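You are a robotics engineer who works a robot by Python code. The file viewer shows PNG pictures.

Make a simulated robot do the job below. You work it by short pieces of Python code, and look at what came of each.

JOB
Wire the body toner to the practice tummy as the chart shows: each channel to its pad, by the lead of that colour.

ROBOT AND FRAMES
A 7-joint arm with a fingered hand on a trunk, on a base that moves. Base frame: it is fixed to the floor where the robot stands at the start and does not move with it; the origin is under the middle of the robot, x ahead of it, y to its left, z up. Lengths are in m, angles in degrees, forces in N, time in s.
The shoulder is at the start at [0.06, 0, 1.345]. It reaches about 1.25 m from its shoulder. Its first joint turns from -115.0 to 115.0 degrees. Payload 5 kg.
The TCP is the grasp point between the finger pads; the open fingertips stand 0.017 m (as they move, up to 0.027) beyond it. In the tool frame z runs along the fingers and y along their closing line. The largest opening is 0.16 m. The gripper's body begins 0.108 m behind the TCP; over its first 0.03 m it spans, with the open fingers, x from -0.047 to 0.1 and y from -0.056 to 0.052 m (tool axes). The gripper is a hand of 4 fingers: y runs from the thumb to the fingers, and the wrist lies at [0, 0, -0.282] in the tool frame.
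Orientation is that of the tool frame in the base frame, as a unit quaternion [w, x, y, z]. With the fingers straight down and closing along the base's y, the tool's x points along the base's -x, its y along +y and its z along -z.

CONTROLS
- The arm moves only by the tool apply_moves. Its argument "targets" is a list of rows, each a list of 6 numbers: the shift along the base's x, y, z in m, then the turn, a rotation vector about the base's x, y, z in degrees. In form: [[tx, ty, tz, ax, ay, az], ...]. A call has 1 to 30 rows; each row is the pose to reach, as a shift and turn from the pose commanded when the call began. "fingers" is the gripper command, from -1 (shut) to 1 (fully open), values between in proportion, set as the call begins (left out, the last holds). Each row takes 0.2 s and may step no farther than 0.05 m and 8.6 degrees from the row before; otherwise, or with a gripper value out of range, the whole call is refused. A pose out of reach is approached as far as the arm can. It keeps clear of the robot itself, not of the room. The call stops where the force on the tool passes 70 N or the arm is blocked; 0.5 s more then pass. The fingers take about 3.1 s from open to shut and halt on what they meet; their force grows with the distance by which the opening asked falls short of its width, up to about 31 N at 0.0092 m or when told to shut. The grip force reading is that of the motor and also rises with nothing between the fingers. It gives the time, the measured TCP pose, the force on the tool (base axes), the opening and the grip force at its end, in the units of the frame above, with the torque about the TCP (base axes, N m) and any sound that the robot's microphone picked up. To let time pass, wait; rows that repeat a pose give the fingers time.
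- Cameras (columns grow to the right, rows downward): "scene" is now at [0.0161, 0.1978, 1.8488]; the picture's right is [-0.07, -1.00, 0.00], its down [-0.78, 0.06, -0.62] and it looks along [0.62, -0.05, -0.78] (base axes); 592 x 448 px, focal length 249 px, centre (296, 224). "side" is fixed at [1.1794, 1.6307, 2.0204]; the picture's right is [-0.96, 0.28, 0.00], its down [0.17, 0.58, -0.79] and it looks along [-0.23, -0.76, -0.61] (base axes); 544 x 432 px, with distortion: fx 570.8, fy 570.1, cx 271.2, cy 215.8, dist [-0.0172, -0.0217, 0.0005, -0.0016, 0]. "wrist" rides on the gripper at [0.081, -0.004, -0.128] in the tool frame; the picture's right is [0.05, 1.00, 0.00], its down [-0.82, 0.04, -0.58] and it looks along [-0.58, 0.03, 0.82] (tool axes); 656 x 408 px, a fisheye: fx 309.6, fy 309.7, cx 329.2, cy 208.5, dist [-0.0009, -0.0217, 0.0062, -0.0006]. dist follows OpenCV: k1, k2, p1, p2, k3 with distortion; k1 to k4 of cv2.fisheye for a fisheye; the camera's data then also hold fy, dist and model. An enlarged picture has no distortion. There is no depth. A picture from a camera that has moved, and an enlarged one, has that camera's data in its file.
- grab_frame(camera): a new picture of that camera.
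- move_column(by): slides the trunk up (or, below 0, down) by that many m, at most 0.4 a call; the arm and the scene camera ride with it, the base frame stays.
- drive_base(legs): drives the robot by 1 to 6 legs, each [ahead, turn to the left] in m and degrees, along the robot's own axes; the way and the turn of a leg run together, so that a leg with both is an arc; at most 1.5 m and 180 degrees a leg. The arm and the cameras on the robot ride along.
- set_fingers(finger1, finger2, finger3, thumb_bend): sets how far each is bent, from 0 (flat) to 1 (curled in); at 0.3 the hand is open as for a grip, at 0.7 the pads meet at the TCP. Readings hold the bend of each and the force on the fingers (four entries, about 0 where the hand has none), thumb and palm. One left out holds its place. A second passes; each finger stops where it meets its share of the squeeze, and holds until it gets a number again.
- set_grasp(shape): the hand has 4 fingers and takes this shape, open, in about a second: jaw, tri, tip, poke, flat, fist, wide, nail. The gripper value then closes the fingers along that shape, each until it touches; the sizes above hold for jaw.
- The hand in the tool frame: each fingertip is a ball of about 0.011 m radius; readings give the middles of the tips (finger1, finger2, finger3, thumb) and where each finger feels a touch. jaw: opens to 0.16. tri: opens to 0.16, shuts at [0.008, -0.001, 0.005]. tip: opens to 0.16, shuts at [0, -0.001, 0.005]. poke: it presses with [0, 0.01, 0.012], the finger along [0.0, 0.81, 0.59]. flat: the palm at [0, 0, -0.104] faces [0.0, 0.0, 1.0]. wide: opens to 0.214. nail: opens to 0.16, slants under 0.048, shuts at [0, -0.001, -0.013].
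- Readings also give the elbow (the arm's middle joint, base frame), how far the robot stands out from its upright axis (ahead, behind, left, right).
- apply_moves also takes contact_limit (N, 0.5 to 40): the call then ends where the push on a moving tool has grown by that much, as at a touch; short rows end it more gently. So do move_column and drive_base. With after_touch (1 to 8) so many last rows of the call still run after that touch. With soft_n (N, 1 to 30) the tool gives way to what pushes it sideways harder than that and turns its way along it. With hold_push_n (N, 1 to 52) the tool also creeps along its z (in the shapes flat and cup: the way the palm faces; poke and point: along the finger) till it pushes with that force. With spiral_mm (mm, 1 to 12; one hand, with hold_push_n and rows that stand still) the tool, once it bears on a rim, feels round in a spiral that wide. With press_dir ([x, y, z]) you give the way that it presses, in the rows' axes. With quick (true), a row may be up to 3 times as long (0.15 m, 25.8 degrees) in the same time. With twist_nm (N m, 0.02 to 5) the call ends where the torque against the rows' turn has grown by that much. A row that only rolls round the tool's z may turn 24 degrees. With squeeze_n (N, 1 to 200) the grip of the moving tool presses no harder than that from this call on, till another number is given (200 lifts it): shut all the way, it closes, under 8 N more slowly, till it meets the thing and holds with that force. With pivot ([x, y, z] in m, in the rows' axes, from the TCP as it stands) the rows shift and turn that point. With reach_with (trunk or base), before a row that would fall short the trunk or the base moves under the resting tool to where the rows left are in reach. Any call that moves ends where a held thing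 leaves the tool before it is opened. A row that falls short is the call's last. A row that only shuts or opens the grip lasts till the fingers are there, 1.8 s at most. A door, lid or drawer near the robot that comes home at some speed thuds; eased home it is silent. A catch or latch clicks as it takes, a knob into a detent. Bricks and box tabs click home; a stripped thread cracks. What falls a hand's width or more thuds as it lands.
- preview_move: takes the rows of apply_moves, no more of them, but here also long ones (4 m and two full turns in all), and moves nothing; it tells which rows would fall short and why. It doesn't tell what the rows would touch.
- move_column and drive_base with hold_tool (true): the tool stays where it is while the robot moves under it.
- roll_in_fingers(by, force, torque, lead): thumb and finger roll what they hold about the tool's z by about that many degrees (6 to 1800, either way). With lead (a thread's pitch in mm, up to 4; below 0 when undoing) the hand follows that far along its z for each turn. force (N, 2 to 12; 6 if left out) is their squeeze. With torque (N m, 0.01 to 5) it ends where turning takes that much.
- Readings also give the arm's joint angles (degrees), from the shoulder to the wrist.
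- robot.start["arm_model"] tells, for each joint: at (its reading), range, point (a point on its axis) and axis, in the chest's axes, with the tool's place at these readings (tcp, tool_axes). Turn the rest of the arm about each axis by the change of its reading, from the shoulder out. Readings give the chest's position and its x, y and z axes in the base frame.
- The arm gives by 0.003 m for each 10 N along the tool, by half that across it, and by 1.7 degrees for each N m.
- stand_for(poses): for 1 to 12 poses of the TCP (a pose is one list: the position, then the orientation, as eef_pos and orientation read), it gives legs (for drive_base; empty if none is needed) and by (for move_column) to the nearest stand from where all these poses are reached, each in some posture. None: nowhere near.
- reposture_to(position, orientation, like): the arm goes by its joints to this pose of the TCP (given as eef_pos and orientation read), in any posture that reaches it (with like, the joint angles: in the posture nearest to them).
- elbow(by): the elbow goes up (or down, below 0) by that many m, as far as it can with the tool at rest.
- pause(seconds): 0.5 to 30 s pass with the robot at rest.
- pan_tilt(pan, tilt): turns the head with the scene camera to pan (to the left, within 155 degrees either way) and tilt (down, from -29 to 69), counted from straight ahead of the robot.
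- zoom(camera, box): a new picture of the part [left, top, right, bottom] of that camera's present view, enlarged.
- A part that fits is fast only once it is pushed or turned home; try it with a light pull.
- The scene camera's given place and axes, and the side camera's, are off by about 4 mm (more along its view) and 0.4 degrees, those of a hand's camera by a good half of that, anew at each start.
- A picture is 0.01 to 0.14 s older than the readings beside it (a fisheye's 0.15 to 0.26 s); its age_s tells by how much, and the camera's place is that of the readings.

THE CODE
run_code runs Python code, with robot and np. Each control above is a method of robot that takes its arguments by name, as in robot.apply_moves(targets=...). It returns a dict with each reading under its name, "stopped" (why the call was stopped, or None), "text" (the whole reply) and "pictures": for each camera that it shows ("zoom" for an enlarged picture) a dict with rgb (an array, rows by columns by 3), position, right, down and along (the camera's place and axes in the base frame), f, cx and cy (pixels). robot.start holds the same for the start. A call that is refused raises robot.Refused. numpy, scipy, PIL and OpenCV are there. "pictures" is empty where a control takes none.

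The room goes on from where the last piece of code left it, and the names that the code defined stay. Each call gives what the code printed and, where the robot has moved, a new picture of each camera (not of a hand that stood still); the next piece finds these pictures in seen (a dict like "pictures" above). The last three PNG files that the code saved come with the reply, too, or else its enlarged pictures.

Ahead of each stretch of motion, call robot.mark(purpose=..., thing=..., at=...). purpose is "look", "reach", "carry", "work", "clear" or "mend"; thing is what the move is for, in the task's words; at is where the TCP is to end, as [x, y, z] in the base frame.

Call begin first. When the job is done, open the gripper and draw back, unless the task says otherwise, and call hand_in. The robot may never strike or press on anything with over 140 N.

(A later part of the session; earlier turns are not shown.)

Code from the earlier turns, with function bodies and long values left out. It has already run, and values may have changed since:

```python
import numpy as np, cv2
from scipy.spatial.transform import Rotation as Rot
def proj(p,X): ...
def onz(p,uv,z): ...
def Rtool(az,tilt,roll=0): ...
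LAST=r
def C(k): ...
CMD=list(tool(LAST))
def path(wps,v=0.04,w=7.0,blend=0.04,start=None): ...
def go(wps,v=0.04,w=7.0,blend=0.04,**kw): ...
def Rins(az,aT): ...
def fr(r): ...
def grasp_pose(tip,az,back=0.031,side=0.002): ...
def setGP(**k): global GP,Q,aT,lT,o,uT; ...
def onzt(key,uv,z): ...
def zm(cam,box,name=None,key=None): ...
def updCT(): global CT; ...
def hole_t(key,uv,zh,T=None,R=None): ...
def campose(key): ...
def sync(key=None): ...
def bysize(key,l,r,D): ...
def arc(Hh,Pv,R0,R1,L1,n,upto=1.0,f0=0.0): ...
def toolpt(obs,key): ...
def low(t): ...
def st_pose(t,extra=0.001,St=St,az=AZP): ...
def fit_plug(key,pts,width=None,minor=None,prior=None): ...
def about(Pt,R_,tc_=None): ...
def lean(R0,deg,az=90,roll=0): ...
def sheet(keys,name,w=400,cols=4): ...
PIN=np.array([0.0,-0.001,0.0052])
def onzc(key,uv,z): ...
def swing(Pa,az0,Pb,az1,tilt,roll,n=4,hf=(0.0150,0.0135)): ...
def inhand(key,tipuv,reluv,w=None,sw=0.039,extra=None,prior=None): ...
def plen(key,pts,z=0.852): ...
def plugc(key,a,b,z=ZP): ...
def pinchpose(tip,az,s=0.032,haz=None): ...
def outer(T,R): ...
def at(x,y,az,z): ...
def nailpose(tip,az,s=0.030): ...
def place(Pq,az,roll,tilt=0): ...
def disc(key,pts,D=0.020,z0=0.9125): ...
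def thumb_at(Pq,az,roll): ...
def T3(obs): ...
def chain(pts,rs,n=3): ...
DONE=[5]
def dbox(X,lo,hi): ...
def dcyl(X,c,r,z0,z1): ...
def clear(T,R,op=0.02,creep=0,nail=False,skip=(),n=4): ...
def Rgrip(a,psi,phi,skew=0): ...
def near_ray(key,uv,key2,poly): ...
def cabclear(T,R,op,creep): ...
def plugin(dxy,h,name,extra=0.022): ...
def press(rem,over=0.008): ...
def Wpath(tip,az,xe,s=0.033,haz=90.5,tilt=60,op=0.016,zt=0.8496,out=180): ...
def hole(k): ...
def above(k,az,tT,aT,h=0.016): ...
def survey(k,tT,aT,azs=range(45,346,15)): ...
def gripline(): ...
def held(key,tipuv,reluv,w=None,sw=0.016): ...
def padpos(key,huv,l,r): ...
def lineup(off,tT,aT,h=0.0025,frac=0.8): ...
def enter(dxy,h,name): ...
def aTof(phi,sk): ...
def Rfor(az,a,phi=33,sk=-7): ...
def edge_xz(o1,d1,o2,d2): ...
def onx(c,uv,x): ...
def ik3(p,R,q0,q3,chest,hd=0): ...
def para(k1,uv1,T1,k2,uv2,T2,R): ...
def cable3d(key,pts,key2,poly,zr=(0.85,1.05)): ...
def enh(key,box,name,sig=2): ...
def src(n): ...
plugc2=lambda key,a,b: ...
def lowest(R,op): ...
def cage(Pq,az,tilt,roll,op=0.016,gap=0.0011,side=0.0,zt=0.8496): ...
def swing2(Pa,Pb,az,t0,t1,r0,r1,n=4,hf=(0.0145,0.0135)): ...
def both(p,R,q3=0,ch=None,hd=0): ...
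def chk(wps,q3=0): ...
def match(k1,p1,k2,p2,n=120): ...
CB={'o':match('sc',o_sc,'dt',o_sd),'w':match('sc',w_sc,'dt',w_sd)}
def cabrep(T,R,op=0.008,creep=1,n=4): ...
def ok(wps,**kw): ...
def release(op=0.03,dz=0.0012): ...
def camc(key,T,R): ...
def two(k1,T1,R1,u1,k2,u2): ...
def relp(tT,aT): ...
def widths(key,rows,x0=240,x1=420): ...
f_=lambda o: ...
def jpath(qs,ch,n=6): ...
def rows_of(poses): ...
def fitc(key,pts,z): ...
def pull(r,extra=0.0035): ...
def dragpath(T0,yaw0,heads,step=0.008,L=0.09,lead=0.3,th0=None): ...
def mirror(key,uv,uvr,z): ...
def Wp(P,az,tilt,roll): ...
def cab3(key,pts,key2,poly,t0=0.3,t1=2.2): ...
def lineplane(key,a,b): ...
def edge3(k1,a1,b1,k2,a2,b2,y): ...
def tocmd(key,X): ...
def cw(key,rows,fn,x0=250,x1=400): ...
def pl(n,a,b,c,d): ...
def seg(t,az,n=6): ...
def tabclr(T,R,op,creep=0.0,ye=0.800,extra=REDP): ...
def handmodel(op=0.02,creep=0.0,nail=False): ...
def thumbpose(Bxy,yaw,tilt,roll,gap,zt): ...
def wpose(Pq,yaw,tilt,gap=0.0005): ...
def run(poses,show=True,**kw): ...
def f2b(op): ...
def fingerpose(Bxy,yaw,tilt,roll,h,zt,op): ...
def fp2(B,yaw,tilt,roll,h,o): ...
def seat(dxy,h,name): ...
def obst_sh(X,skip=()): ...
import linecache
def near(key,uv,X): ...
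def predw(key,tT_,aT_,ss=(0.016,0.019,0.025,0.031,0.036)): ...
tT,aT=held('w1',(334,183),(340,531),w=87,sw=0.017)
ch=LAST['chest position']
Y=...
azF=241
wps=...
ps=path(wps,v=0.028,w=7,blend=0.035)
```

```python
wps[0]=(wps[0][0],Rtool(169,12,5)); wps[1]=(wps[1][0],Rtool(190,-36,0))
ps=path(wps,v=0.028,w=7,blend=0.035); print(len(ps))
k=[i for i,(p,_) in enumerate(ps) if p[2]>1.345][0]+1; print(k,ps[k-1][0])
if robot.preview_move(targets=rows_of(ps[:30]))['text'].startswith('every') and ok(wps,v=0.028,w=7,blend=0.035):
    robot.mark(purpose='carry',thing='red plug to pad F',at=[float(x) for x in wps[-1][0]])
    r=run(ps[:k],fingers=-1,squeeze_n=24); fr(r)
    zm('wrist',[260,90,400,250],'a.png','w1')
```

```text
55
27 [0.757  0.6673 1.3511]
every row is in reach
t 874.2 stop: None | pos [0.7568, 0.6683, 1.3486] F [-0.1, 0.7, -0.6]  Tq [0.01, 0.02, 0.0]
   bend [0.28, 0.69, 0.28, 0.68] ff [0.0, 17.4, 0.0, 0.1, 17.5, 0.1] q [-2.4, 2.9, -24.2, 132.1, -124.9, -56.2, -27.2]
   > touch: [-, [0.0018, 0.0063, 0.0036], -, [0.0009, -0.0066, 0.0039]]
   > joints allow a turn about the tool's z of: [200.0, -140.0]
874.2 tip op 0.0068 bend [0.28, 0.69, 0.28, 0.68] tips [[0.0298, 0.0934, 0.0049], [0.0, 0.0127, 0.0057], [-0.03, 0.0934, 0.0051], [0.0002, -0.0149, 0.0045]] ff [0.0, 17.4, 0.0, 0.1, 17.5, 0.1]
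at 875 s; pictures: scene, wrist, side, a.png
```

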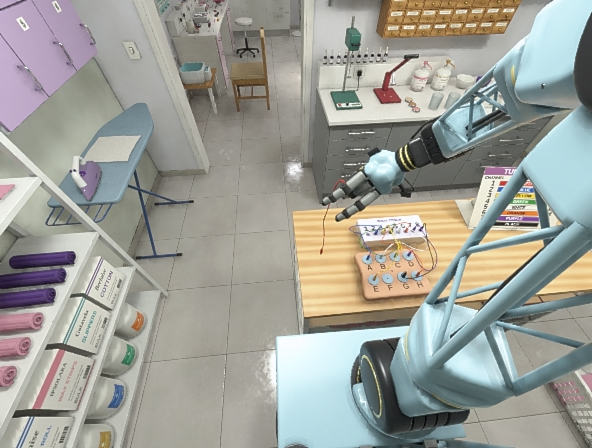

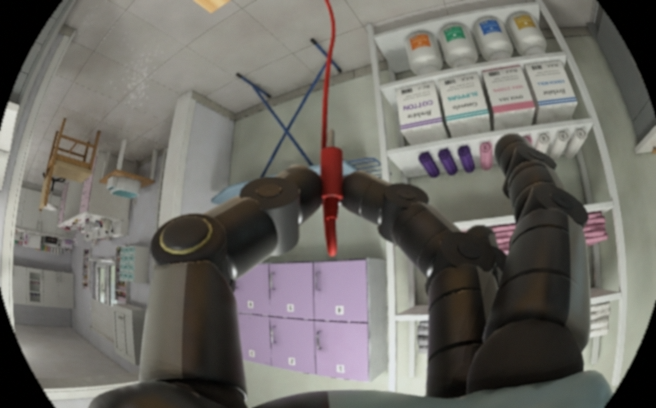

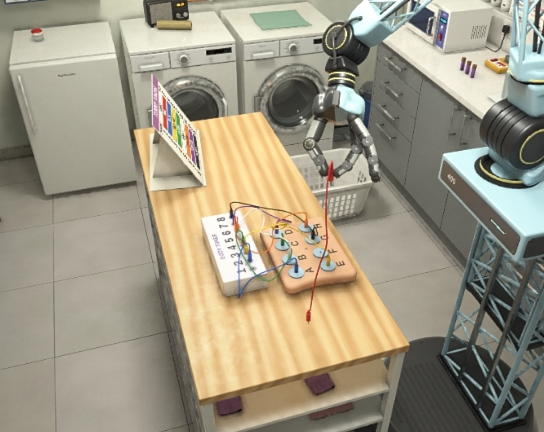

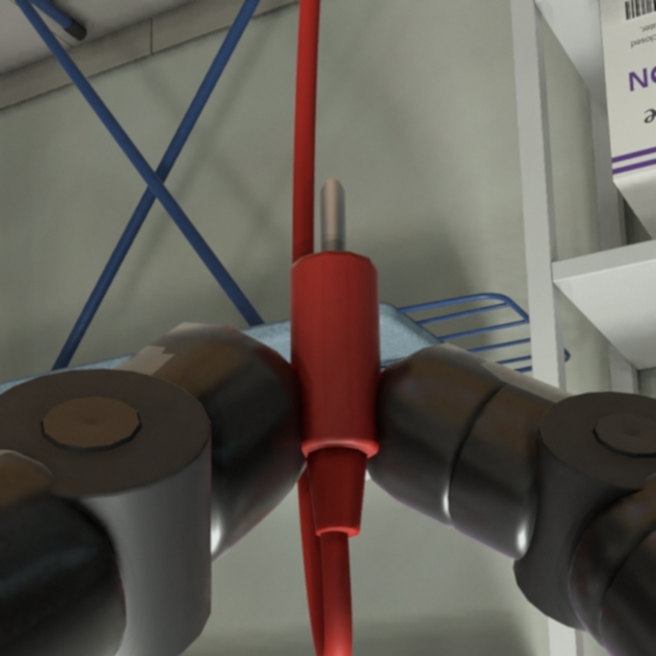

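```python
zm('side',[290,295,330,335],'a.png','sd2'); zm('scene',[305,235,340,265],'b.png','sc4')
T,R=CMD[0].copy(),CMD[1].copy()
tT,aT=held('w1',(332,178),(338,531),w=87,sw=0.017)
wps=[(np.array([0.60,0.565,1.375]),Rins(241,aTof(42,-3))),(np.array([0.505,0.42,1.335]),Rins(241,aTof(42,-3))),(np.array([0.505,0.395,1.14]),Rins(azF,aT)),(np.array([0.61,0.415,1.05]),Rins(azF,aT)),above('F',azF,tT,aT,0.075)]
ok(wps,v=0.022)
```

```text
tip [ 0.023  -0.0013  0.0308] phi 37.9 skew -2.6 s 34.8 res [0.5 1.6] G [ 0.002  -0.0001  0.0031]
every row is in reach
at 881 s; pictures: scene, wrist, side, a.png, b.png
```

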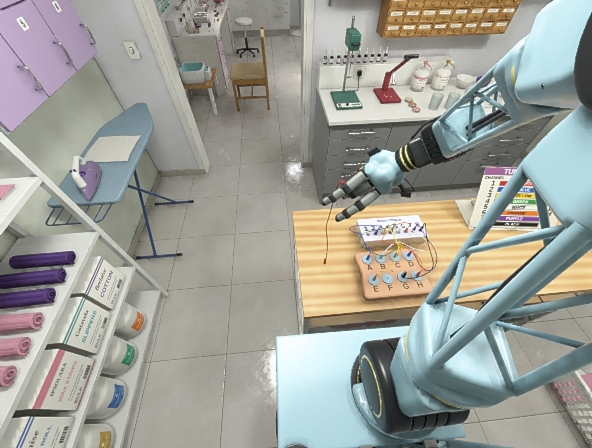

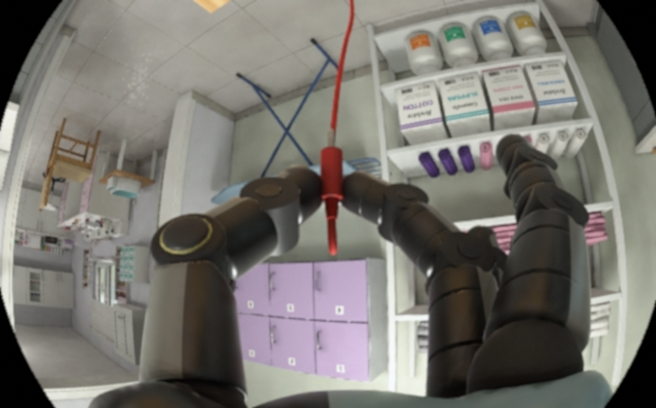

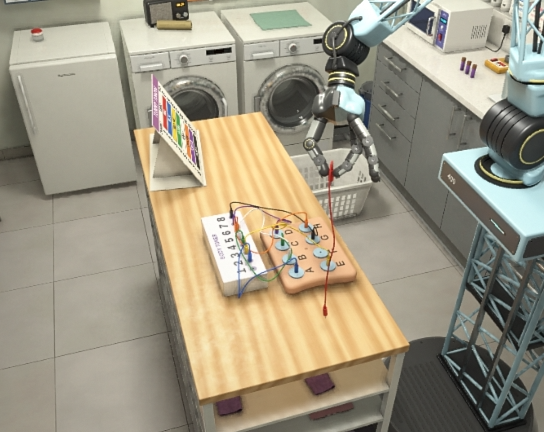

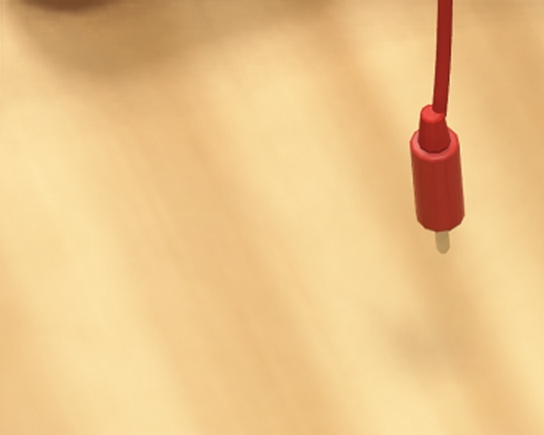

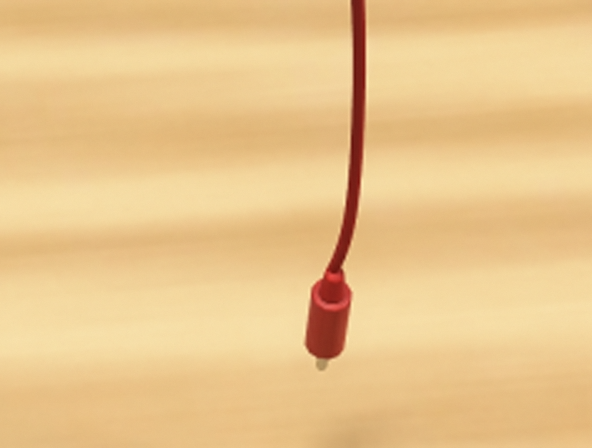

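```python
tw=T3([('sd2',(443,253)),('sc4',(321,370))]); print(tw-CMD[0])
hang=CMD[0][2]-tw[2]
wps[0]=(np.array([0.585,0.57,max(1.375,hang+0.955)]),wps[0][1])
ps=path(wps,v=0.022,w=7,blend=0.04); print(len(ps))
print([np.round(p+[0.017,0.03,-hang],2).tolist() for p,_ in ps[:22]])
k=[i for i,(p,_) in enumerate(ps) if p[2]<1.13][0]+1
if ok(wps,v=0.022):
    r=run(ps[:k],squeeze_n=24); fr(r)
    zm('side',[290,130,440,330],'a.png','sd1'); zm('scene',[340,240,460,350],'b.png','sc3')
```

```text
[0.7613 0.697  0.9191] [0.0086 0.0086]
[ 0.0043  0.0297 -0.4321]
38
[[0.77, 0.69, 0.92], [0.75, 0.68, 0.92], [0.73, 0.67, 0.93], [0.71, 0.66, 0.93], [0.7, 0.65, 0.94], [0.68, 0.64, 0.94], [0.66, 0.63, 0.94], [0.64, 0.62, 0.95], [0.62, 0.61, 0.95], [0.61, 0.6, 0.95], [0.59, 0.58, 0.95], [0.58, 0.56, 0.94], [0.57, 0.55, 0.94], [0.56, 0.53, 0.93], [0.55, 0.51, 0.92], [0.54, 0.49, 0.92], [0.54, 0.47, 0.91], [0.53, 0.46, 0.9], [0.52, 0.45, 0.88], [0.52, 0.45, 0.87], [0.52, 0.44, 0.84], [0.52, 0.44, 0.82]]
every row is in reach
t 888.8 stop: None | pos [0.531, 0.4015, 1.1167] F [0.2, 0.2, -1.0]  Tq [-0.04, -0.04, 0.01]
   bend [0.27, 0.69, 0.27, 0.69] ff [0.1, 21.7, 0.0, 0.1, 21.7, 0.0] q [31.2, 36.7, -39.3, 133.8, -127.4, -65.6, -87.8]
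   > touch: [-, [0.0011, 0.0058, 0.0042], -, [0.0015, -0.0062, 0.0046]]
   > joints allow a turn about the tool's z of: [280.0, -120.0]
888.8 tip op 0.0063 bend [0.27, 0.69, 0.27, 0.69] tips [[0.0302, 0.0944, 0.0044], [0.0001, 0.0125, 0.0056], [-0.0296, 0.0956, 0.0046], [0.0002, -0.0149, 0.0045]] ff [0.1, 21.7, 0.0, 0.1, 21.7, 0.0]
at 890 s; pictures: scene, wrist, side, a.png, b.png
```

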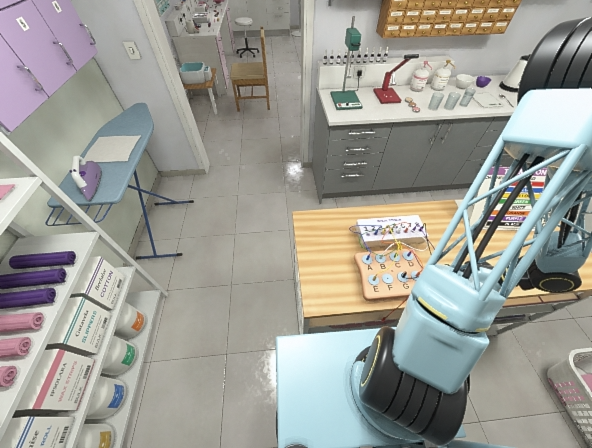

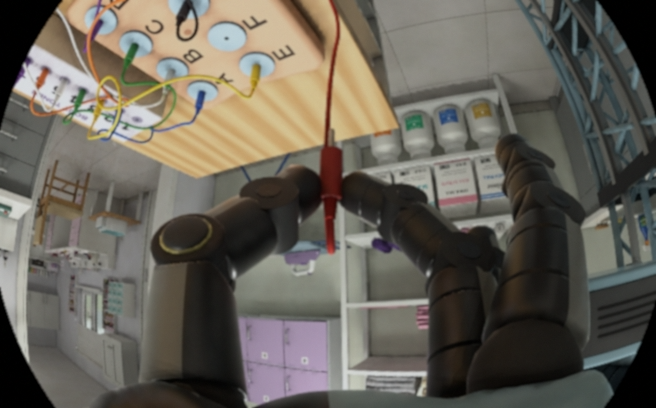

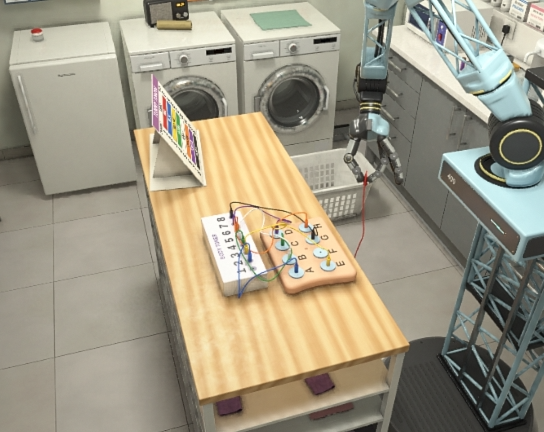

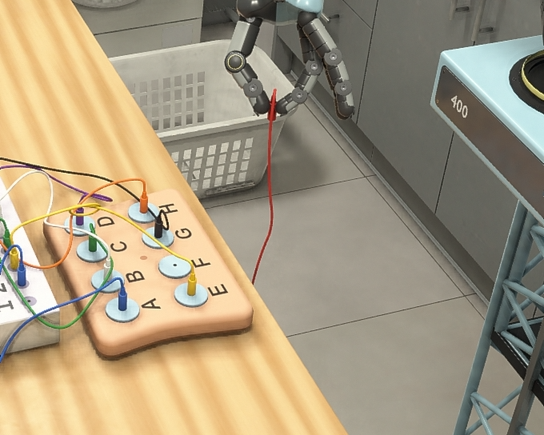

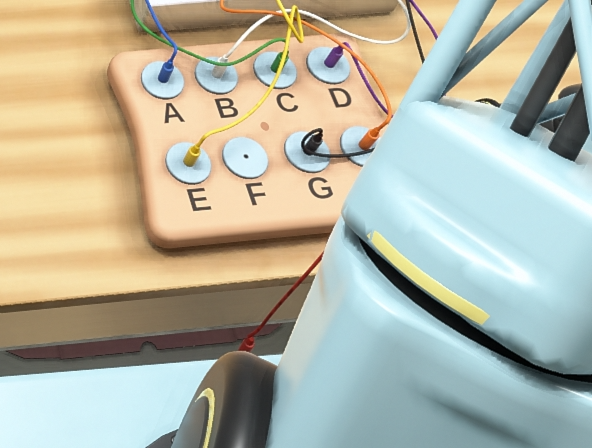

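```python
wps=[(np.array([0.54,0.402,1.06]),Rins(azF,aT)),(np.array([0.62,0.418,1.02]),Rins(azF,aT)),above('F',azF,tT,aT,0.055),above('F',azF,tT,aT,0.03)]
ps=path(wps,v=0.018,blend=0.02)
print(min(clear(p,R_,0.008,creep=1,n=1)[0] for p,R_ in ps),min(cabrep(p,R_,n=1)[0] for p,R_ in ps))
if ok(wps,v=0.018):
    r=run(ps,squeeze_n=24); fr(r); print(r['elbow'])
    zm('wrist',[260,30,400,240],'a.png','w1'); zm('side',[295,215,355,275],'b.png','sd2'); zm('scene',[355,260,425,345],'c.png','sc3')
```

```text
(37.1, 'f2', 'plugE') (8, 'th', 'y')
every row is in reach
t 894.6 stop: None | pos [0.6688, 0.434, 0.9653] F [-0.6, -0.7, -0.1]  Tq [-0.02, -0.01, 0.01]
   bend [0.27, 0.69, 0.28, 0.69] ff [0.1, 10.7, 0.0, 0.0, 10.8, 0.0] q [27.3, 54.3, -24.5, 123.7, -107.1, -58.2, -88.3]
   > touch: [-, [0.0011, 0.0061, 0.0038], -, [0.0011, -0.0059, 0.0034]]
   > joints allow a turn about the tool's z of: [260.0, -130.0]
894.6 tip op 0.0068 bend [0.27, 0.69, 0.28, 0.69] tips [[0.0298, 0.0936, 0.0045], [0.0004, 0.0124, 0.007], [-0.0296, 0.0939, 0.0041], [0.0002, -0.0149, 0.0045]] ff [0.1, 10.7, 0.0, 0.0, 10.8, 0.0]
[0.6467, 0.4409, 1.6148]
at 895 s; pictures: scene, wrist, side, a.png, b.png, c.png
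```

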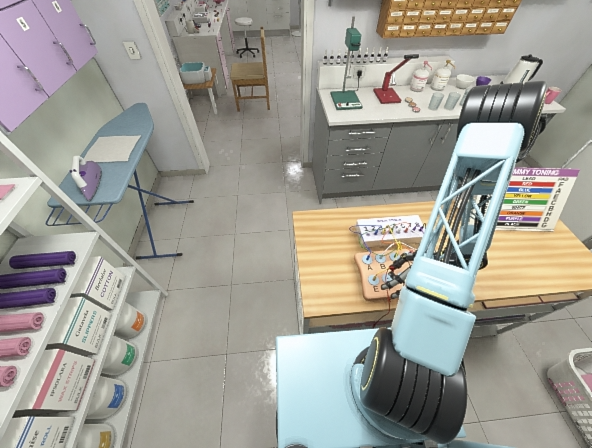

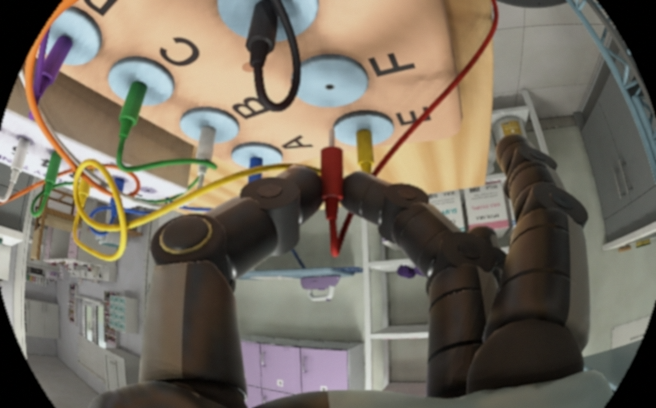

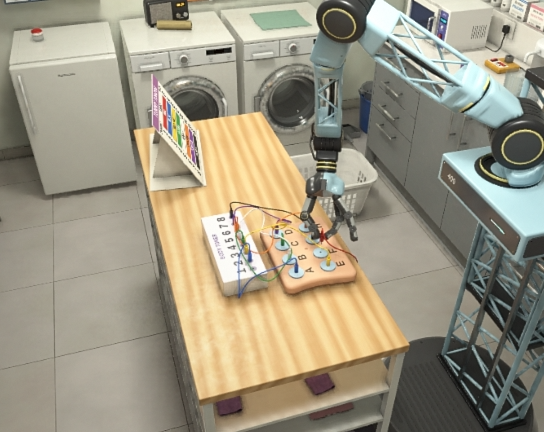

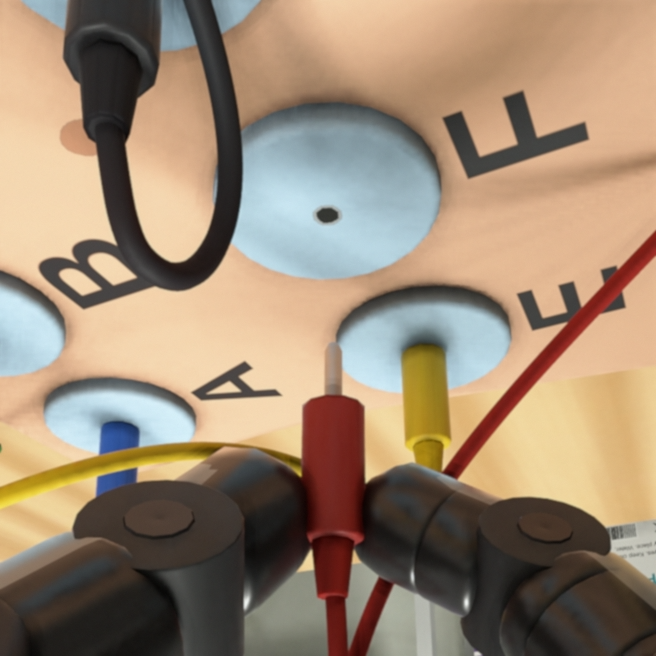

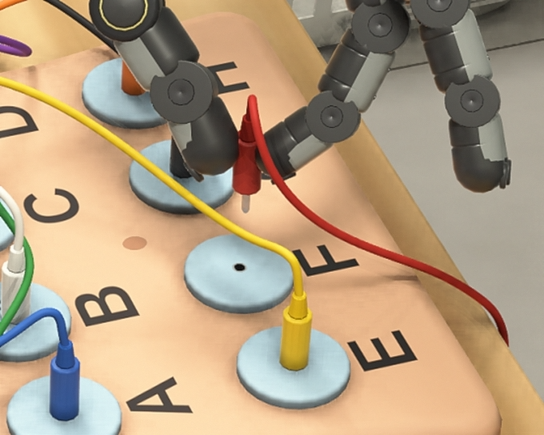

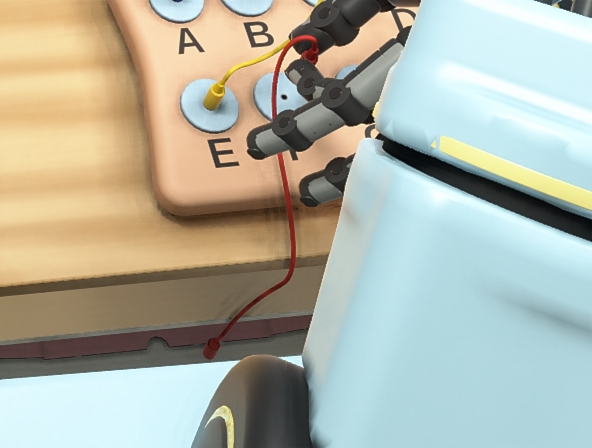

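```python
zm('wrist',[270,100,390,240],'a.png','w3'); zm('side',[308,228,336,260],'b.png','sd2'); zm('wrist',[290,45,375,120],'c.png','w2')
```

```text
at 895 s; pictures: a.png, b.png, c.png
```

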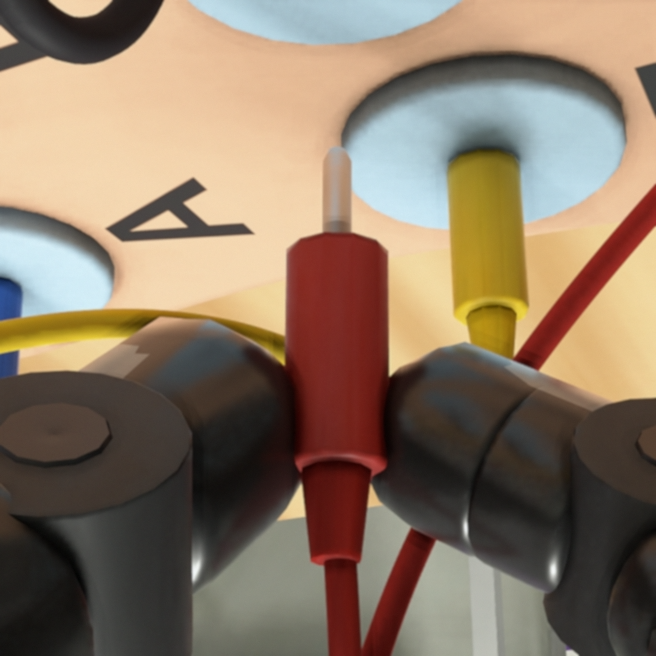

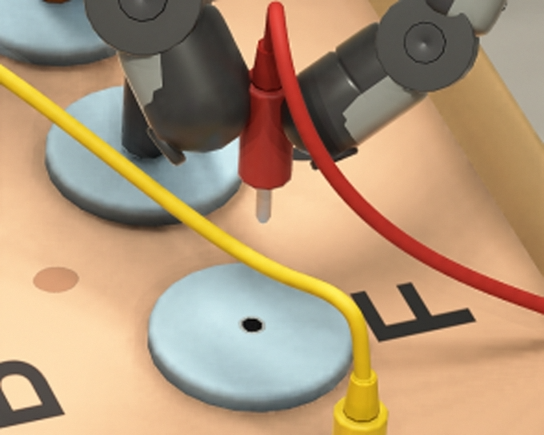

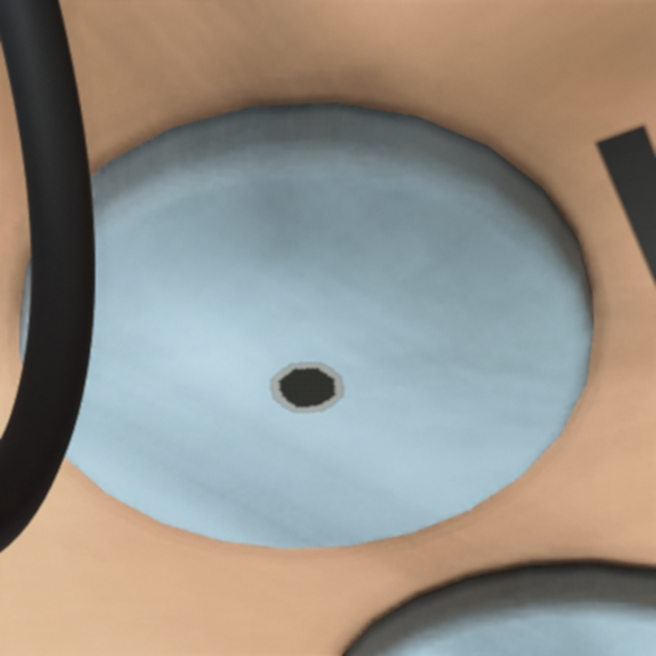

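```python
T,R=CMD[0].copy(),CMD[1].copy()
tT,aT=held('w3',(337,147),(336,560),w=101,sw=0.017)
t3=T3([('w3',(337,147)),('sd2',(263,222))]); r3=T3([('w3',(336,560)),('sd2',(268,40))]); h3=T3([('w2',(307,387)),('sd2',(252,325))])
a3=(t3-r3)/np.linalg.norm(t3-r3); print('tip-hole',t3-h3,a3,np.linalg.norm(t3-r3),'held axis',R@aT,'tip',tocmd('w3',t3),T+R@tT)
am=R.T@(0.5*(a3+R@aT)); am/=np.linalg.norm(am); tTm=R.T@(tocmd('w3',t3)-T)
def lineup(off,tT,aT,h=0.0025,frac=0.8,**kw):
    T,R=CMD[0].copy(),CMD[1].copy(); tw=T+R@tT; aw=R@aT
    rv=np.cross(aw,[0,0,-1.]); R2=Rot.from_rotvec(rv*frac).as_matrix()@R
    return go([(tw-np.array(off)+[0,0,h]-R2@tT,R2)],v=0.006,w=2,squeeze_n=24,**kw)
assert np.linalg.norm((t3-h3)[:2])<0.008 and 0.02<(t3-h3)[2]<0.04
r=lineup(t3-h3,tTm,am,h=0.003,fingers=-1); fr(r)
zm('wrist',[295,100,360,165],'a.png','w2'); zm('side',[310,238,332,260],'b.png','sd2')
```

```text
tip [ 0.0237 -0.0009  0.0302] phi 39.5 skew -1.7 s 35.5 res [0.4 1.4] G [0.0015 0.0001 0.0025]
[0.6672 0.4346 0.9258] [0.0014 0.0014]
[0.6681 0.4336 0.9764] [0.0018 0.0018]
[0.6681 0.4346 0.8963] [0.0015 0.0015]
tip-hole [-0.0009 -0.0001  0.0296] [-0.0184  0.0194 -0.9996] 0.050614369242824656 held axis [-0.027  -0.0163 -0.9995] tip [0.6702 0.433  0.9264] [0.6688 0.4333 0.9266]
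t 896.3 stop: None | pos [0.6697, 0.4329, 0.9381] F [-0.2, -0.2, -0.2]  Tq [0.01, 0.01, -0.03]
   bend [0.27, 0.69, 0.27, 0.69] ff [0.1, 10.3, 0.1, 0.1, 10.5, 0.0] q [28.8, 57.3, -22.9, 122.8, -104.3, -57.3, -91.6]
   > touch: [-, [0.0011, 0.0057, 0.0054], -, [0.0012, -0.0054, 0.0043]]
   > joints allow a turn about the tool's z of: [260.0, -120.0]
896.3 tip op 0.0064 bend [0.27, 0.69, 0.27, 0.69] tips [[0.0298, 0.0936, 0.0045], [0.0004, 0.0124, 0.007], [-0.0302, 0.0952, 0.004], [0.0002, -0.0149, 0.0045]] ff [0.1, 10.3, 0.1, 0.1, 10.5, 0.0]
at 896 s; pictures: scene, wrist, side, a.png, b.png
```

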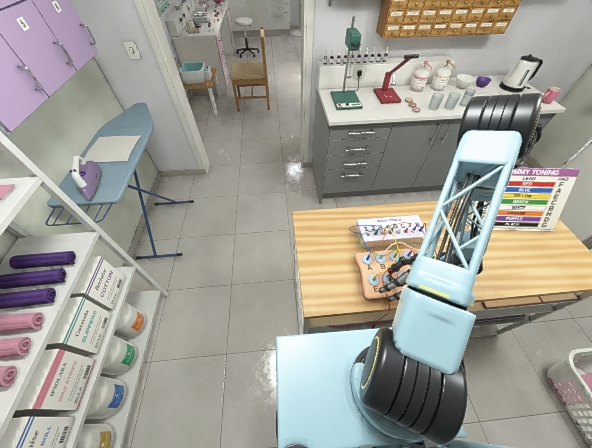

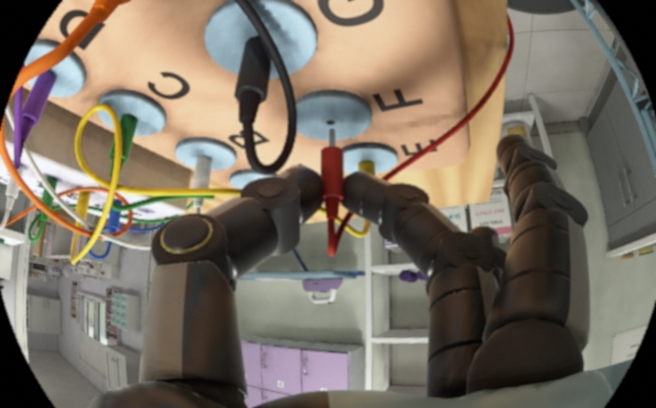

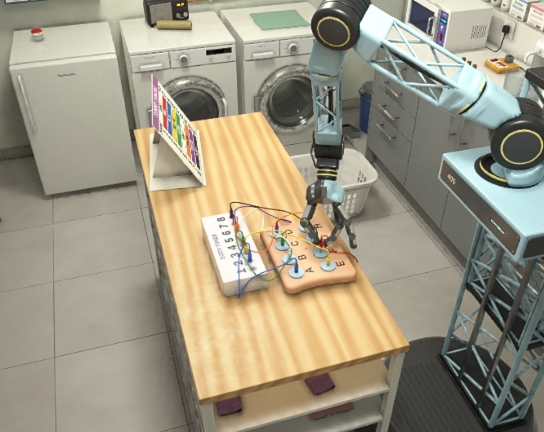

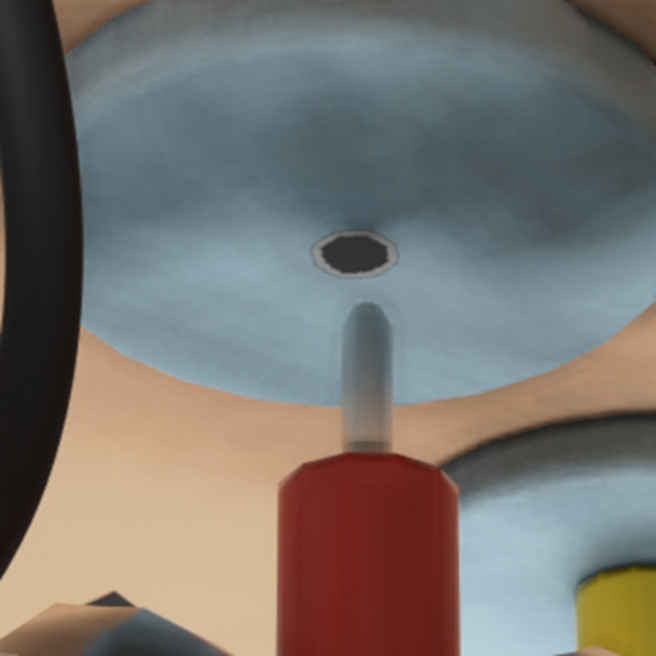

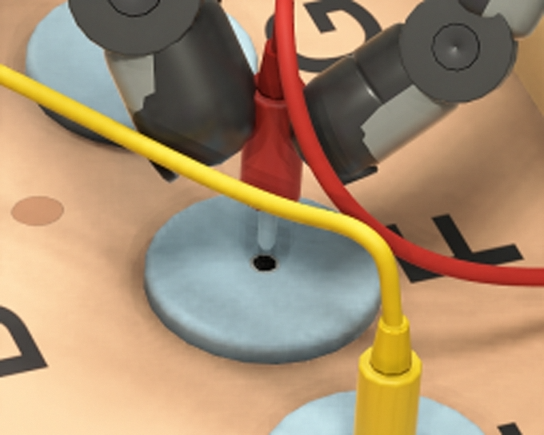

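```python
t3=T3([('w2',(368,303)),('sd2',(267,253))]); h3=T3([('w2',(355,254)),('sd2',(264,263))]); off=t3-h3; print(off)
for h in (0.002,0.003,0.004): print(h,onzc('w2',(368,303),0.8965+h)[:2]-onzc('w2',(355,254),0.8965)[:2], onz(C('sd2'),(267,253),0.8965+h)[:2]-onz(C('sd2'),(264,263),0.8965)[:2])
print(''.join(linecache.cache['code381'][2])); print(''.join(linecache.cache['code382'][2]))
```

```text
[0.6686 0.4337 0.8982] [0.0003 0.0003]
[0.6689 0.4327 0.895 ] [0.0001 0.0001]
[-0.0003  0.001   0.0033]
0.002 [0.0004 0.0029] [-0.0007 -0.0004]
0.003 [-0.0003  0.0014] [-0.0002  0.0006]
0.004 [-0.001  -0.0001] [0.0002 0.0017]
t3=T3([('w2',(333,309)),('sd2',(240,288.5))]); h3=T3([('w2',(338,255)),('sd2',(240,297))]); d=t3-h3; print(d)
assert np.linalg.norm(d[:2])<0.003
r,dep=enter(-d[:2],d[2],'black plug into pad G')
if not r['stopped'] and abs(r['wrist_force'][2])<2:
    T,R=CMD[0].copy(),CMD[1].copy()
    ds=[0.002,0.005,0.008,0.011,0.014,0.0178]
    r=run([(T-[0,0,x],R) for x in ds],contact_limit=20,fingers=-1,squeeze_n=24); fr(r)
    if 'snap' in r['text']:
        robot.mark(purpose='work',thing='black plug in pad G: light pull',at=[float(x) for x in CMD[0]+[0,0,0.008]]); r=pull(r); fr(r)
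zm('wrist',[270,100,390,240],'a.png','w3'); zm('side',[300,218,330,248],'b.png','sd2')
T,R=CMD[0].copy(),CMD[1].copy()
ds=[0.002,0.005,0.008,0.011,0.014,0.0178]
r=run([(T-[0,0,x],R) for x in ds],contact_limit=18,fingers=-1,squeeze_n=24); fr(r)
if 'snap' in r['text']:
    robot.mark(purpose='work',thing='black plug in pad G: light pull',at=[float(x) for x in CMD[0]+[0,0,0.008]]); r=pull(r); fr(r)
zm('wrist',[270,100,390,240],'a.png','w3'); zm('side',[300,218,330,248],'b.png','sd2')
at 896 s; pictures: none, as the robot has not moved
```

```python
r=seat(-off[:2],off[2],'red plug into pad F')
zm('wrist',[270,100,390,240],'a.png','w3'); zm('side',[305,232,340,267],'b.png','sd2'); zm('scene',[360,290,410,345],'c.png','sc4')
```

```text
t 897.4 stop: None | pos [0.6684, 0.4334, 0.9314] F [0.5, 0.2, 0.7]  Tq [0.03, -0.01, 0.0]
   bend [0.27, 0.69, 0.27, 0.69] ff [0.0, 10.6, 0.0, 0.0, 10.6, 0.1] q [29.0, 58.0, -22.7, 122.4, -103.8, -57.2, -92.0]
   > touch: [-, [0.001, 0.0061, 0.0056], -, [0.0013, -0.0056, 0.0038]]
   > joints allow a turn about the tool's z of: [260.0, -120.0]
depth 4.0 mm [0.0, 10.6, 0.0, 0.0, 10.6, 0.1]
t 898.8 stop: None | pos [0.6698, 0.4334, 0.9189] F [3.1, 2.1, 17.3]  Tq [0.05, 0.0, 0.03]
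   bend [0.27, 0.69, 0.27, 0.69] ff [0.0, 24.1, 0.0, 0.0, 26.2, 0.1] q [29.5, 59.6, -22.1, 121.5, -103.1, -57.1, -92.9]
   > touch: [-, [0.001, 0.0057, 0.0034], -, [0.0009, -0.0041, 0.0034]]
   > joints allow a turn about the tool's z of: [260.0, -120.0]
   > heard: snap
898.8 tip op 0.0074 bend [0.27, 0.69, 0.27, 0.69] tips [[0.0298, 0.0936, 0.0045], [-0.0004, 0.0131, 0.0051], [-0.0302, 0.0952, 0.004], [-0.001, -0.0138, 0.0031]] ff [0.0, 24.1, 0.0, 0.0, 26.2, 0.1]
pull [-0.4, 1.8, -6.8] None []
899.5 tip op 0.0066 bend [0.27, 0.69, 0.27, 0.69] tips [[0.0298, 0.0936, 0.0045], [0.0003, 0.0137, 0.006], [-0.0302, 0.0952, 0.004], [0.0001, -0.0144, 0.0037]] ff [0.0, 20.7, 0.1, 0.0, 20.3, 0.0]
at 900 s; pictures: scene, wrist, side, a.png, b.png, c.png
```

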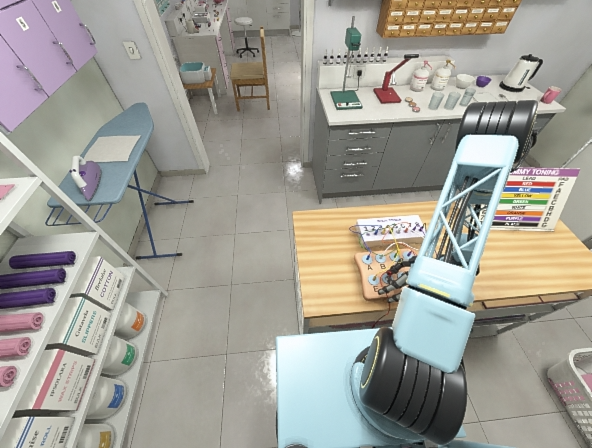

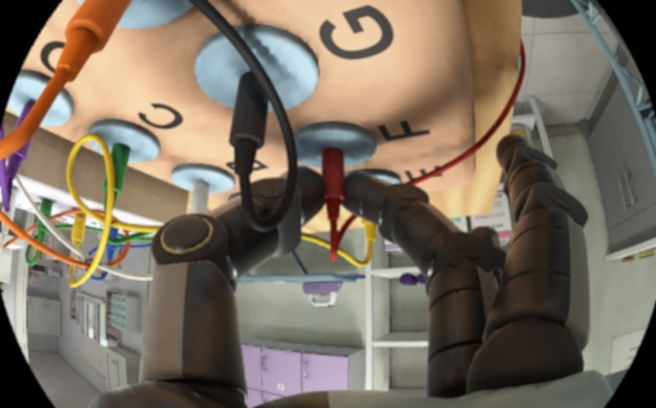

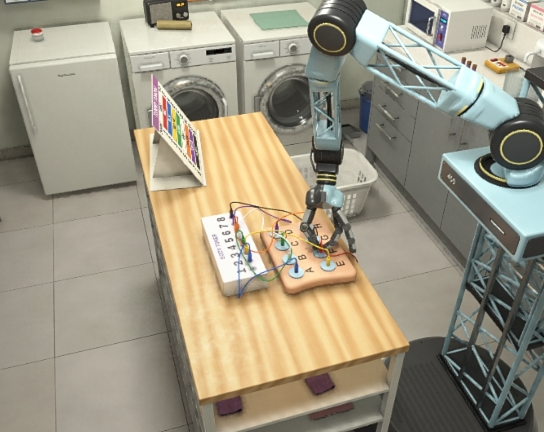

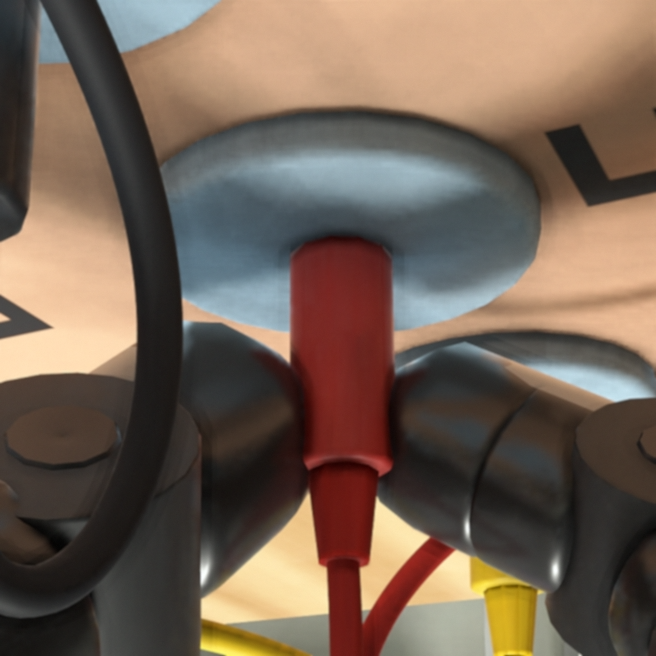

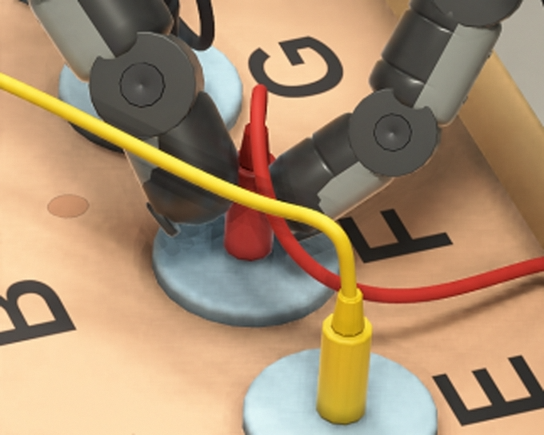

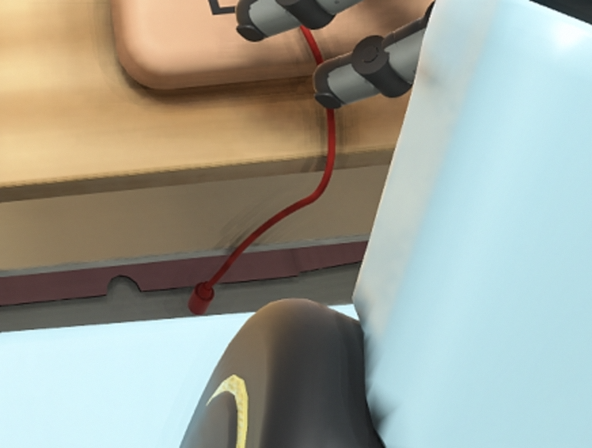

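```python
DONE.append('F')
for z in (0.56,0.58,0.60): print(z,onz(C('sc4'),(206,288),z))
print('edge',onz(C('sc4'),(329,155),0.852))
rel=onz(C('sc4'),(206,288),0.582); a=np.array([0,0,-1.]); G=rel+0.0165*a
T,R=CMD[0].copy(),CMD[1].copy()
T1=T-[0,0,0.0025]-0.024*R[:,2]+[0,0,0.004]
azP=190; Rg=Rfor(azP,a,35,-5); Tg=G-Rg@PIN; Tp=Tg-0.045*Rg[:,2]-[0.010,0,0]
wps=[(T1,R),(np.array([0.648,0.408,1.01]),R),(np.array([0.53,0.345,1.0]),Rins(222,aTof(37,-3))),(np.array([0.487,0.35,0.86]),Rins(200,aTof(33,-4))),(np.array([0.49,0.395,0.70]),Rg),(Tp,Rg)]
ps=path(wps,v=0.03,w=7,blend=0.02); print(len(ps),Tg,clear(Tg,Rg,0.024,n=3))
CB['r']=np.concatenate([np.linspace([0.655,0.455,0.91],[0.553,0.425,0.855],20),np.linspace([0.548,0.425,0.85],rel,40)])
for p,R_ in ps: print(np.round(p,3),clear(p,R_,0.024,n=1),cabrep(p,R_,0.022,0,n=2),[q for q in both(p,R_,-15) if q[5]<0])
ok(wps+[(Tg,Rg)])
```

```text
0.56 [0.5758 0.436  0.56  ]
0.58 [0.5706 0.4424 0.58  ]
0.6 [0.5654 0.4488 0.6   ]
edge [0.557  0.4512 0.852 ]
24 [0.567  0.4429 0.5698] [(14.9, 'th', 'shelf2'), (16.2, 'palm', 'shelf1'), (16.4, 'f3', 'shelf1')]
[0.667 0.426 0.933] [(4.8, 'f2', 'plugF')] [(6, 'th', 'y'), (10, 'f2', 'r')] [[37, 56, -15, 122, -109, -51, -89]]
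[0.662 0.418 0.954] [(11.3, 'f2', 'plugF')] [(9, 'th', 'y'), (32, 'f2', 'r')] [[39, 53, -15, 123, -112, -51, -88]]
[0.655 0.413 0.981] [(30.8, 'th', 'plugF')] [(29, 'th', 'y'), (54, 'f2', 'y')] [[40, 50, -15, 124, -115, -52, -85]]
[0.645 0.406 1.004] [(49.5, 'th', 'plugG')] [(54, 'th', 'y'), (76, 'f2', 'y')] [[41, 47, -15, 125, -118, -52, -83]]
[0.623 0.395 1.008] [(51.5, 'th', 'plugG')] [(74, 'th', 'y'), (87, 'th', 'o')] [[44, 46, -15, 127, -118, -51, -84]]
[0.598 0.381 1.006] [(60.7, 'th', 'plugG')] [(89, 'th', 'o'), (98, 'th', 'y')] [[48, 46, -15, 128, -117, -50, -85]]
[0.572 0.367 1.004] [(79.0, 'th', 'plugG')] [(99, 'th', 'o'), (123, 'f2', 'r')] [[52, 46, -15, 129, -117, -50, -86]]
[0.547 0.354 1.001] [(95.8, 'th', 'tummy')] [(115, 'th', 'o'), (134, 'f2', 'r')] [[56, 46, -15, 130, -116, -49, -86]]
[0.528 0.346 0.989] [(94.0, 'th', 'tummy')] [(126, 'th', 'o'), (132, 'f2', 'r')] [[59, 47, -15, 131, -113, -48, -88]]
[0.518 0.346 0.962] [(81.3, 'th', 'tummy')] [(112, 'f2', 'r'), (126, 'th', 'r')] [[60, 50, -15, 132, -107, -46, -92]]
[0.51  0.347 0.935] [(70.2, 'th', 'table')] [(93, 'f2', 'r'), (110, 'th', 'r')] [[61, 54, -15, 132, -100, -46, -96]]
[0.501 0.348 0.907] [(52.8, 'th', 'table')] [(79, 'f2', 'r'), (99, 'th', 'r')] [[62, 57, -15, 133, -93, -46, -100]]
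[0.493 0.349 0.879] [(43.0, 'th', 'table')] [(72, 'f2', 'r'), (94, 'th', 'r')] [[63, 61, -15, 133, -86, -46, -104]]
[0.488 0.353 0.851] [(46.4, 'th', 'table')] [(70, 'f2', 'r'), (92, 'th', 'r')] [[63, 65, -15, 132, -80, -47, -108]]
[0.488 0.36  0.823] [(48.3, 'th', 'table')] [(68, 'f2', 'r'), (89, 'th', 'r')] [[62, 69, -15, 131, -76, -50, -110]]
[0.488 0.368 0.796] [(53.3, 'th', 'table')] [(65, 'f2', 'r'), (85, 'f3', 'r')] [[61, 74, -15, 129, -72, -52, -112]]
[0.489 0.376 0.768] [(61.7, 'th', 'table')] [(64, 'f2', 'r'), (82, 'th', 'r')] [[61, 78, -15, 128, -68, -54, -113]]
[0.489 0.384 0.74 ] [(72.4, 'th', 'table')] [(62, 'f2', 'r'), (79, 'th', 'r')] [[60, 82, -15, 126, -65, -57, -113]]
[0.49  0.392 0.712] [(59.7, 'th', 'shelf1')] [(61, 'f2', 'r'), (76, 'th', 'r')] [[58, 86, -15, 124, -62, -59, -113]]
[0.497 0.401 0.686] [(47.2, 'th', 'shelf1')] [(55, 'f2', 'r'), (68, 'th', 'r')] [[56, 90, -15, 122, -59, -61, -112]]
[0.508 0.411 0.661] [(37.0, 'th', 'shelf1')] [(45, 'f2', 'r'), (55, 'th', 'r')] [[53, 93, -15, 119, -57, -63, -111]]
[0.519 0.421 0.636] [(32.3, 'th', 'shelf1')] [(36, 'f2', 'r'), (43, 'th', 'r')] [[49, 96, -15, 117, -54, -65, -109]]
[0.528 0.43  0.616] [(30.1, 'th', 'shelf1')] [(29, 'f2', 'r'), (32, 'th', 'r')] [[47, 98, -15, 115, -52, -66, -108]]
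[0.533 0.434 0.607] [(29.7, 'th', 'shelf1')] [(27, 'f2', 'r'), (28, 'th', 'r')] [[45, 100, -15, 113, -51, -66, -107]]
every row is in reach
at 900 s; pictures: scene, wrist, side
```

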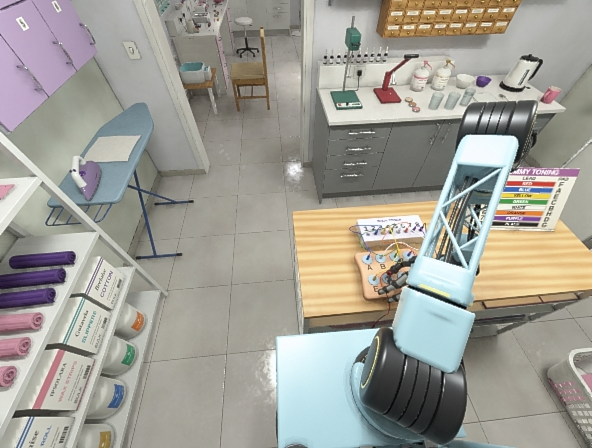

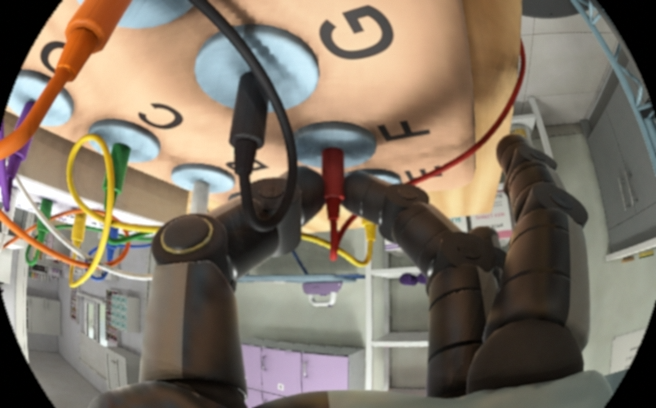

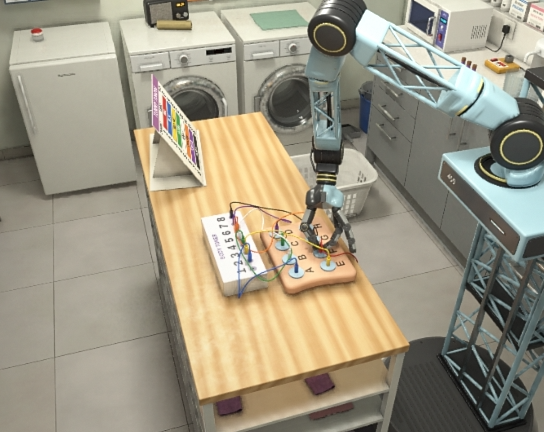

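```python
robot.mark(purpose='clear',thing='red plug in pad F',at=[float(x) for x in ps[3][0]])
r=release(op=0.022,dz=0.0025); fr(r)
r=run(ps[:4]); fr(r)
zm('side',[290,205,360,275],'b.png','sd2'); zm('scene',[360,290,410,345],'c.png','sc4')
```

```text
900.6 tip op 0.0209 bend [0.21, 0.65, 0.22, 0.65] tips [[0.0293, 0.1024, 0.0012], [-0.0004, 0.0194, 0.0058], [-0.0305, 0.1019, 0.0017], [0.0, -0.0205, 0.0044]] ff [0.1, 0.0, 0.1, 0.0, 0.0, 0.1]
t 902.0 stop: None | pos [0.6426, 0.4089, 1.0033] F [0.1, 0.0, 0.1]  Tq [-0.02, 0.02, -0.02]
   bend [0.01, 0.64, 0.01, 0.65] ff [0.0, 0.0, 0.0, 0.1, 0.0, 0.0] q [29.5, 50.2, -27.6, 125.6, -110.9, -60.3, -88.5]
   > joints allow a turn about the tool's z of: [260.0, -120.0]
902.0 tip op 0.0217 bend [0.01, 0.64, 0.01, 0.65] tips [[0.0295, 0.1245, -0.0146], [0.0, 0.0218, 0.006], [-0.0298, 0.124, -0.0146], [0.0003, -0.0242, 0.0046]] ff [0.0, 0.0, 0.0, 0.1, 0.0, 0.0]
at 902 s; pictures: scene, wrist, side, b.png, c.png
```

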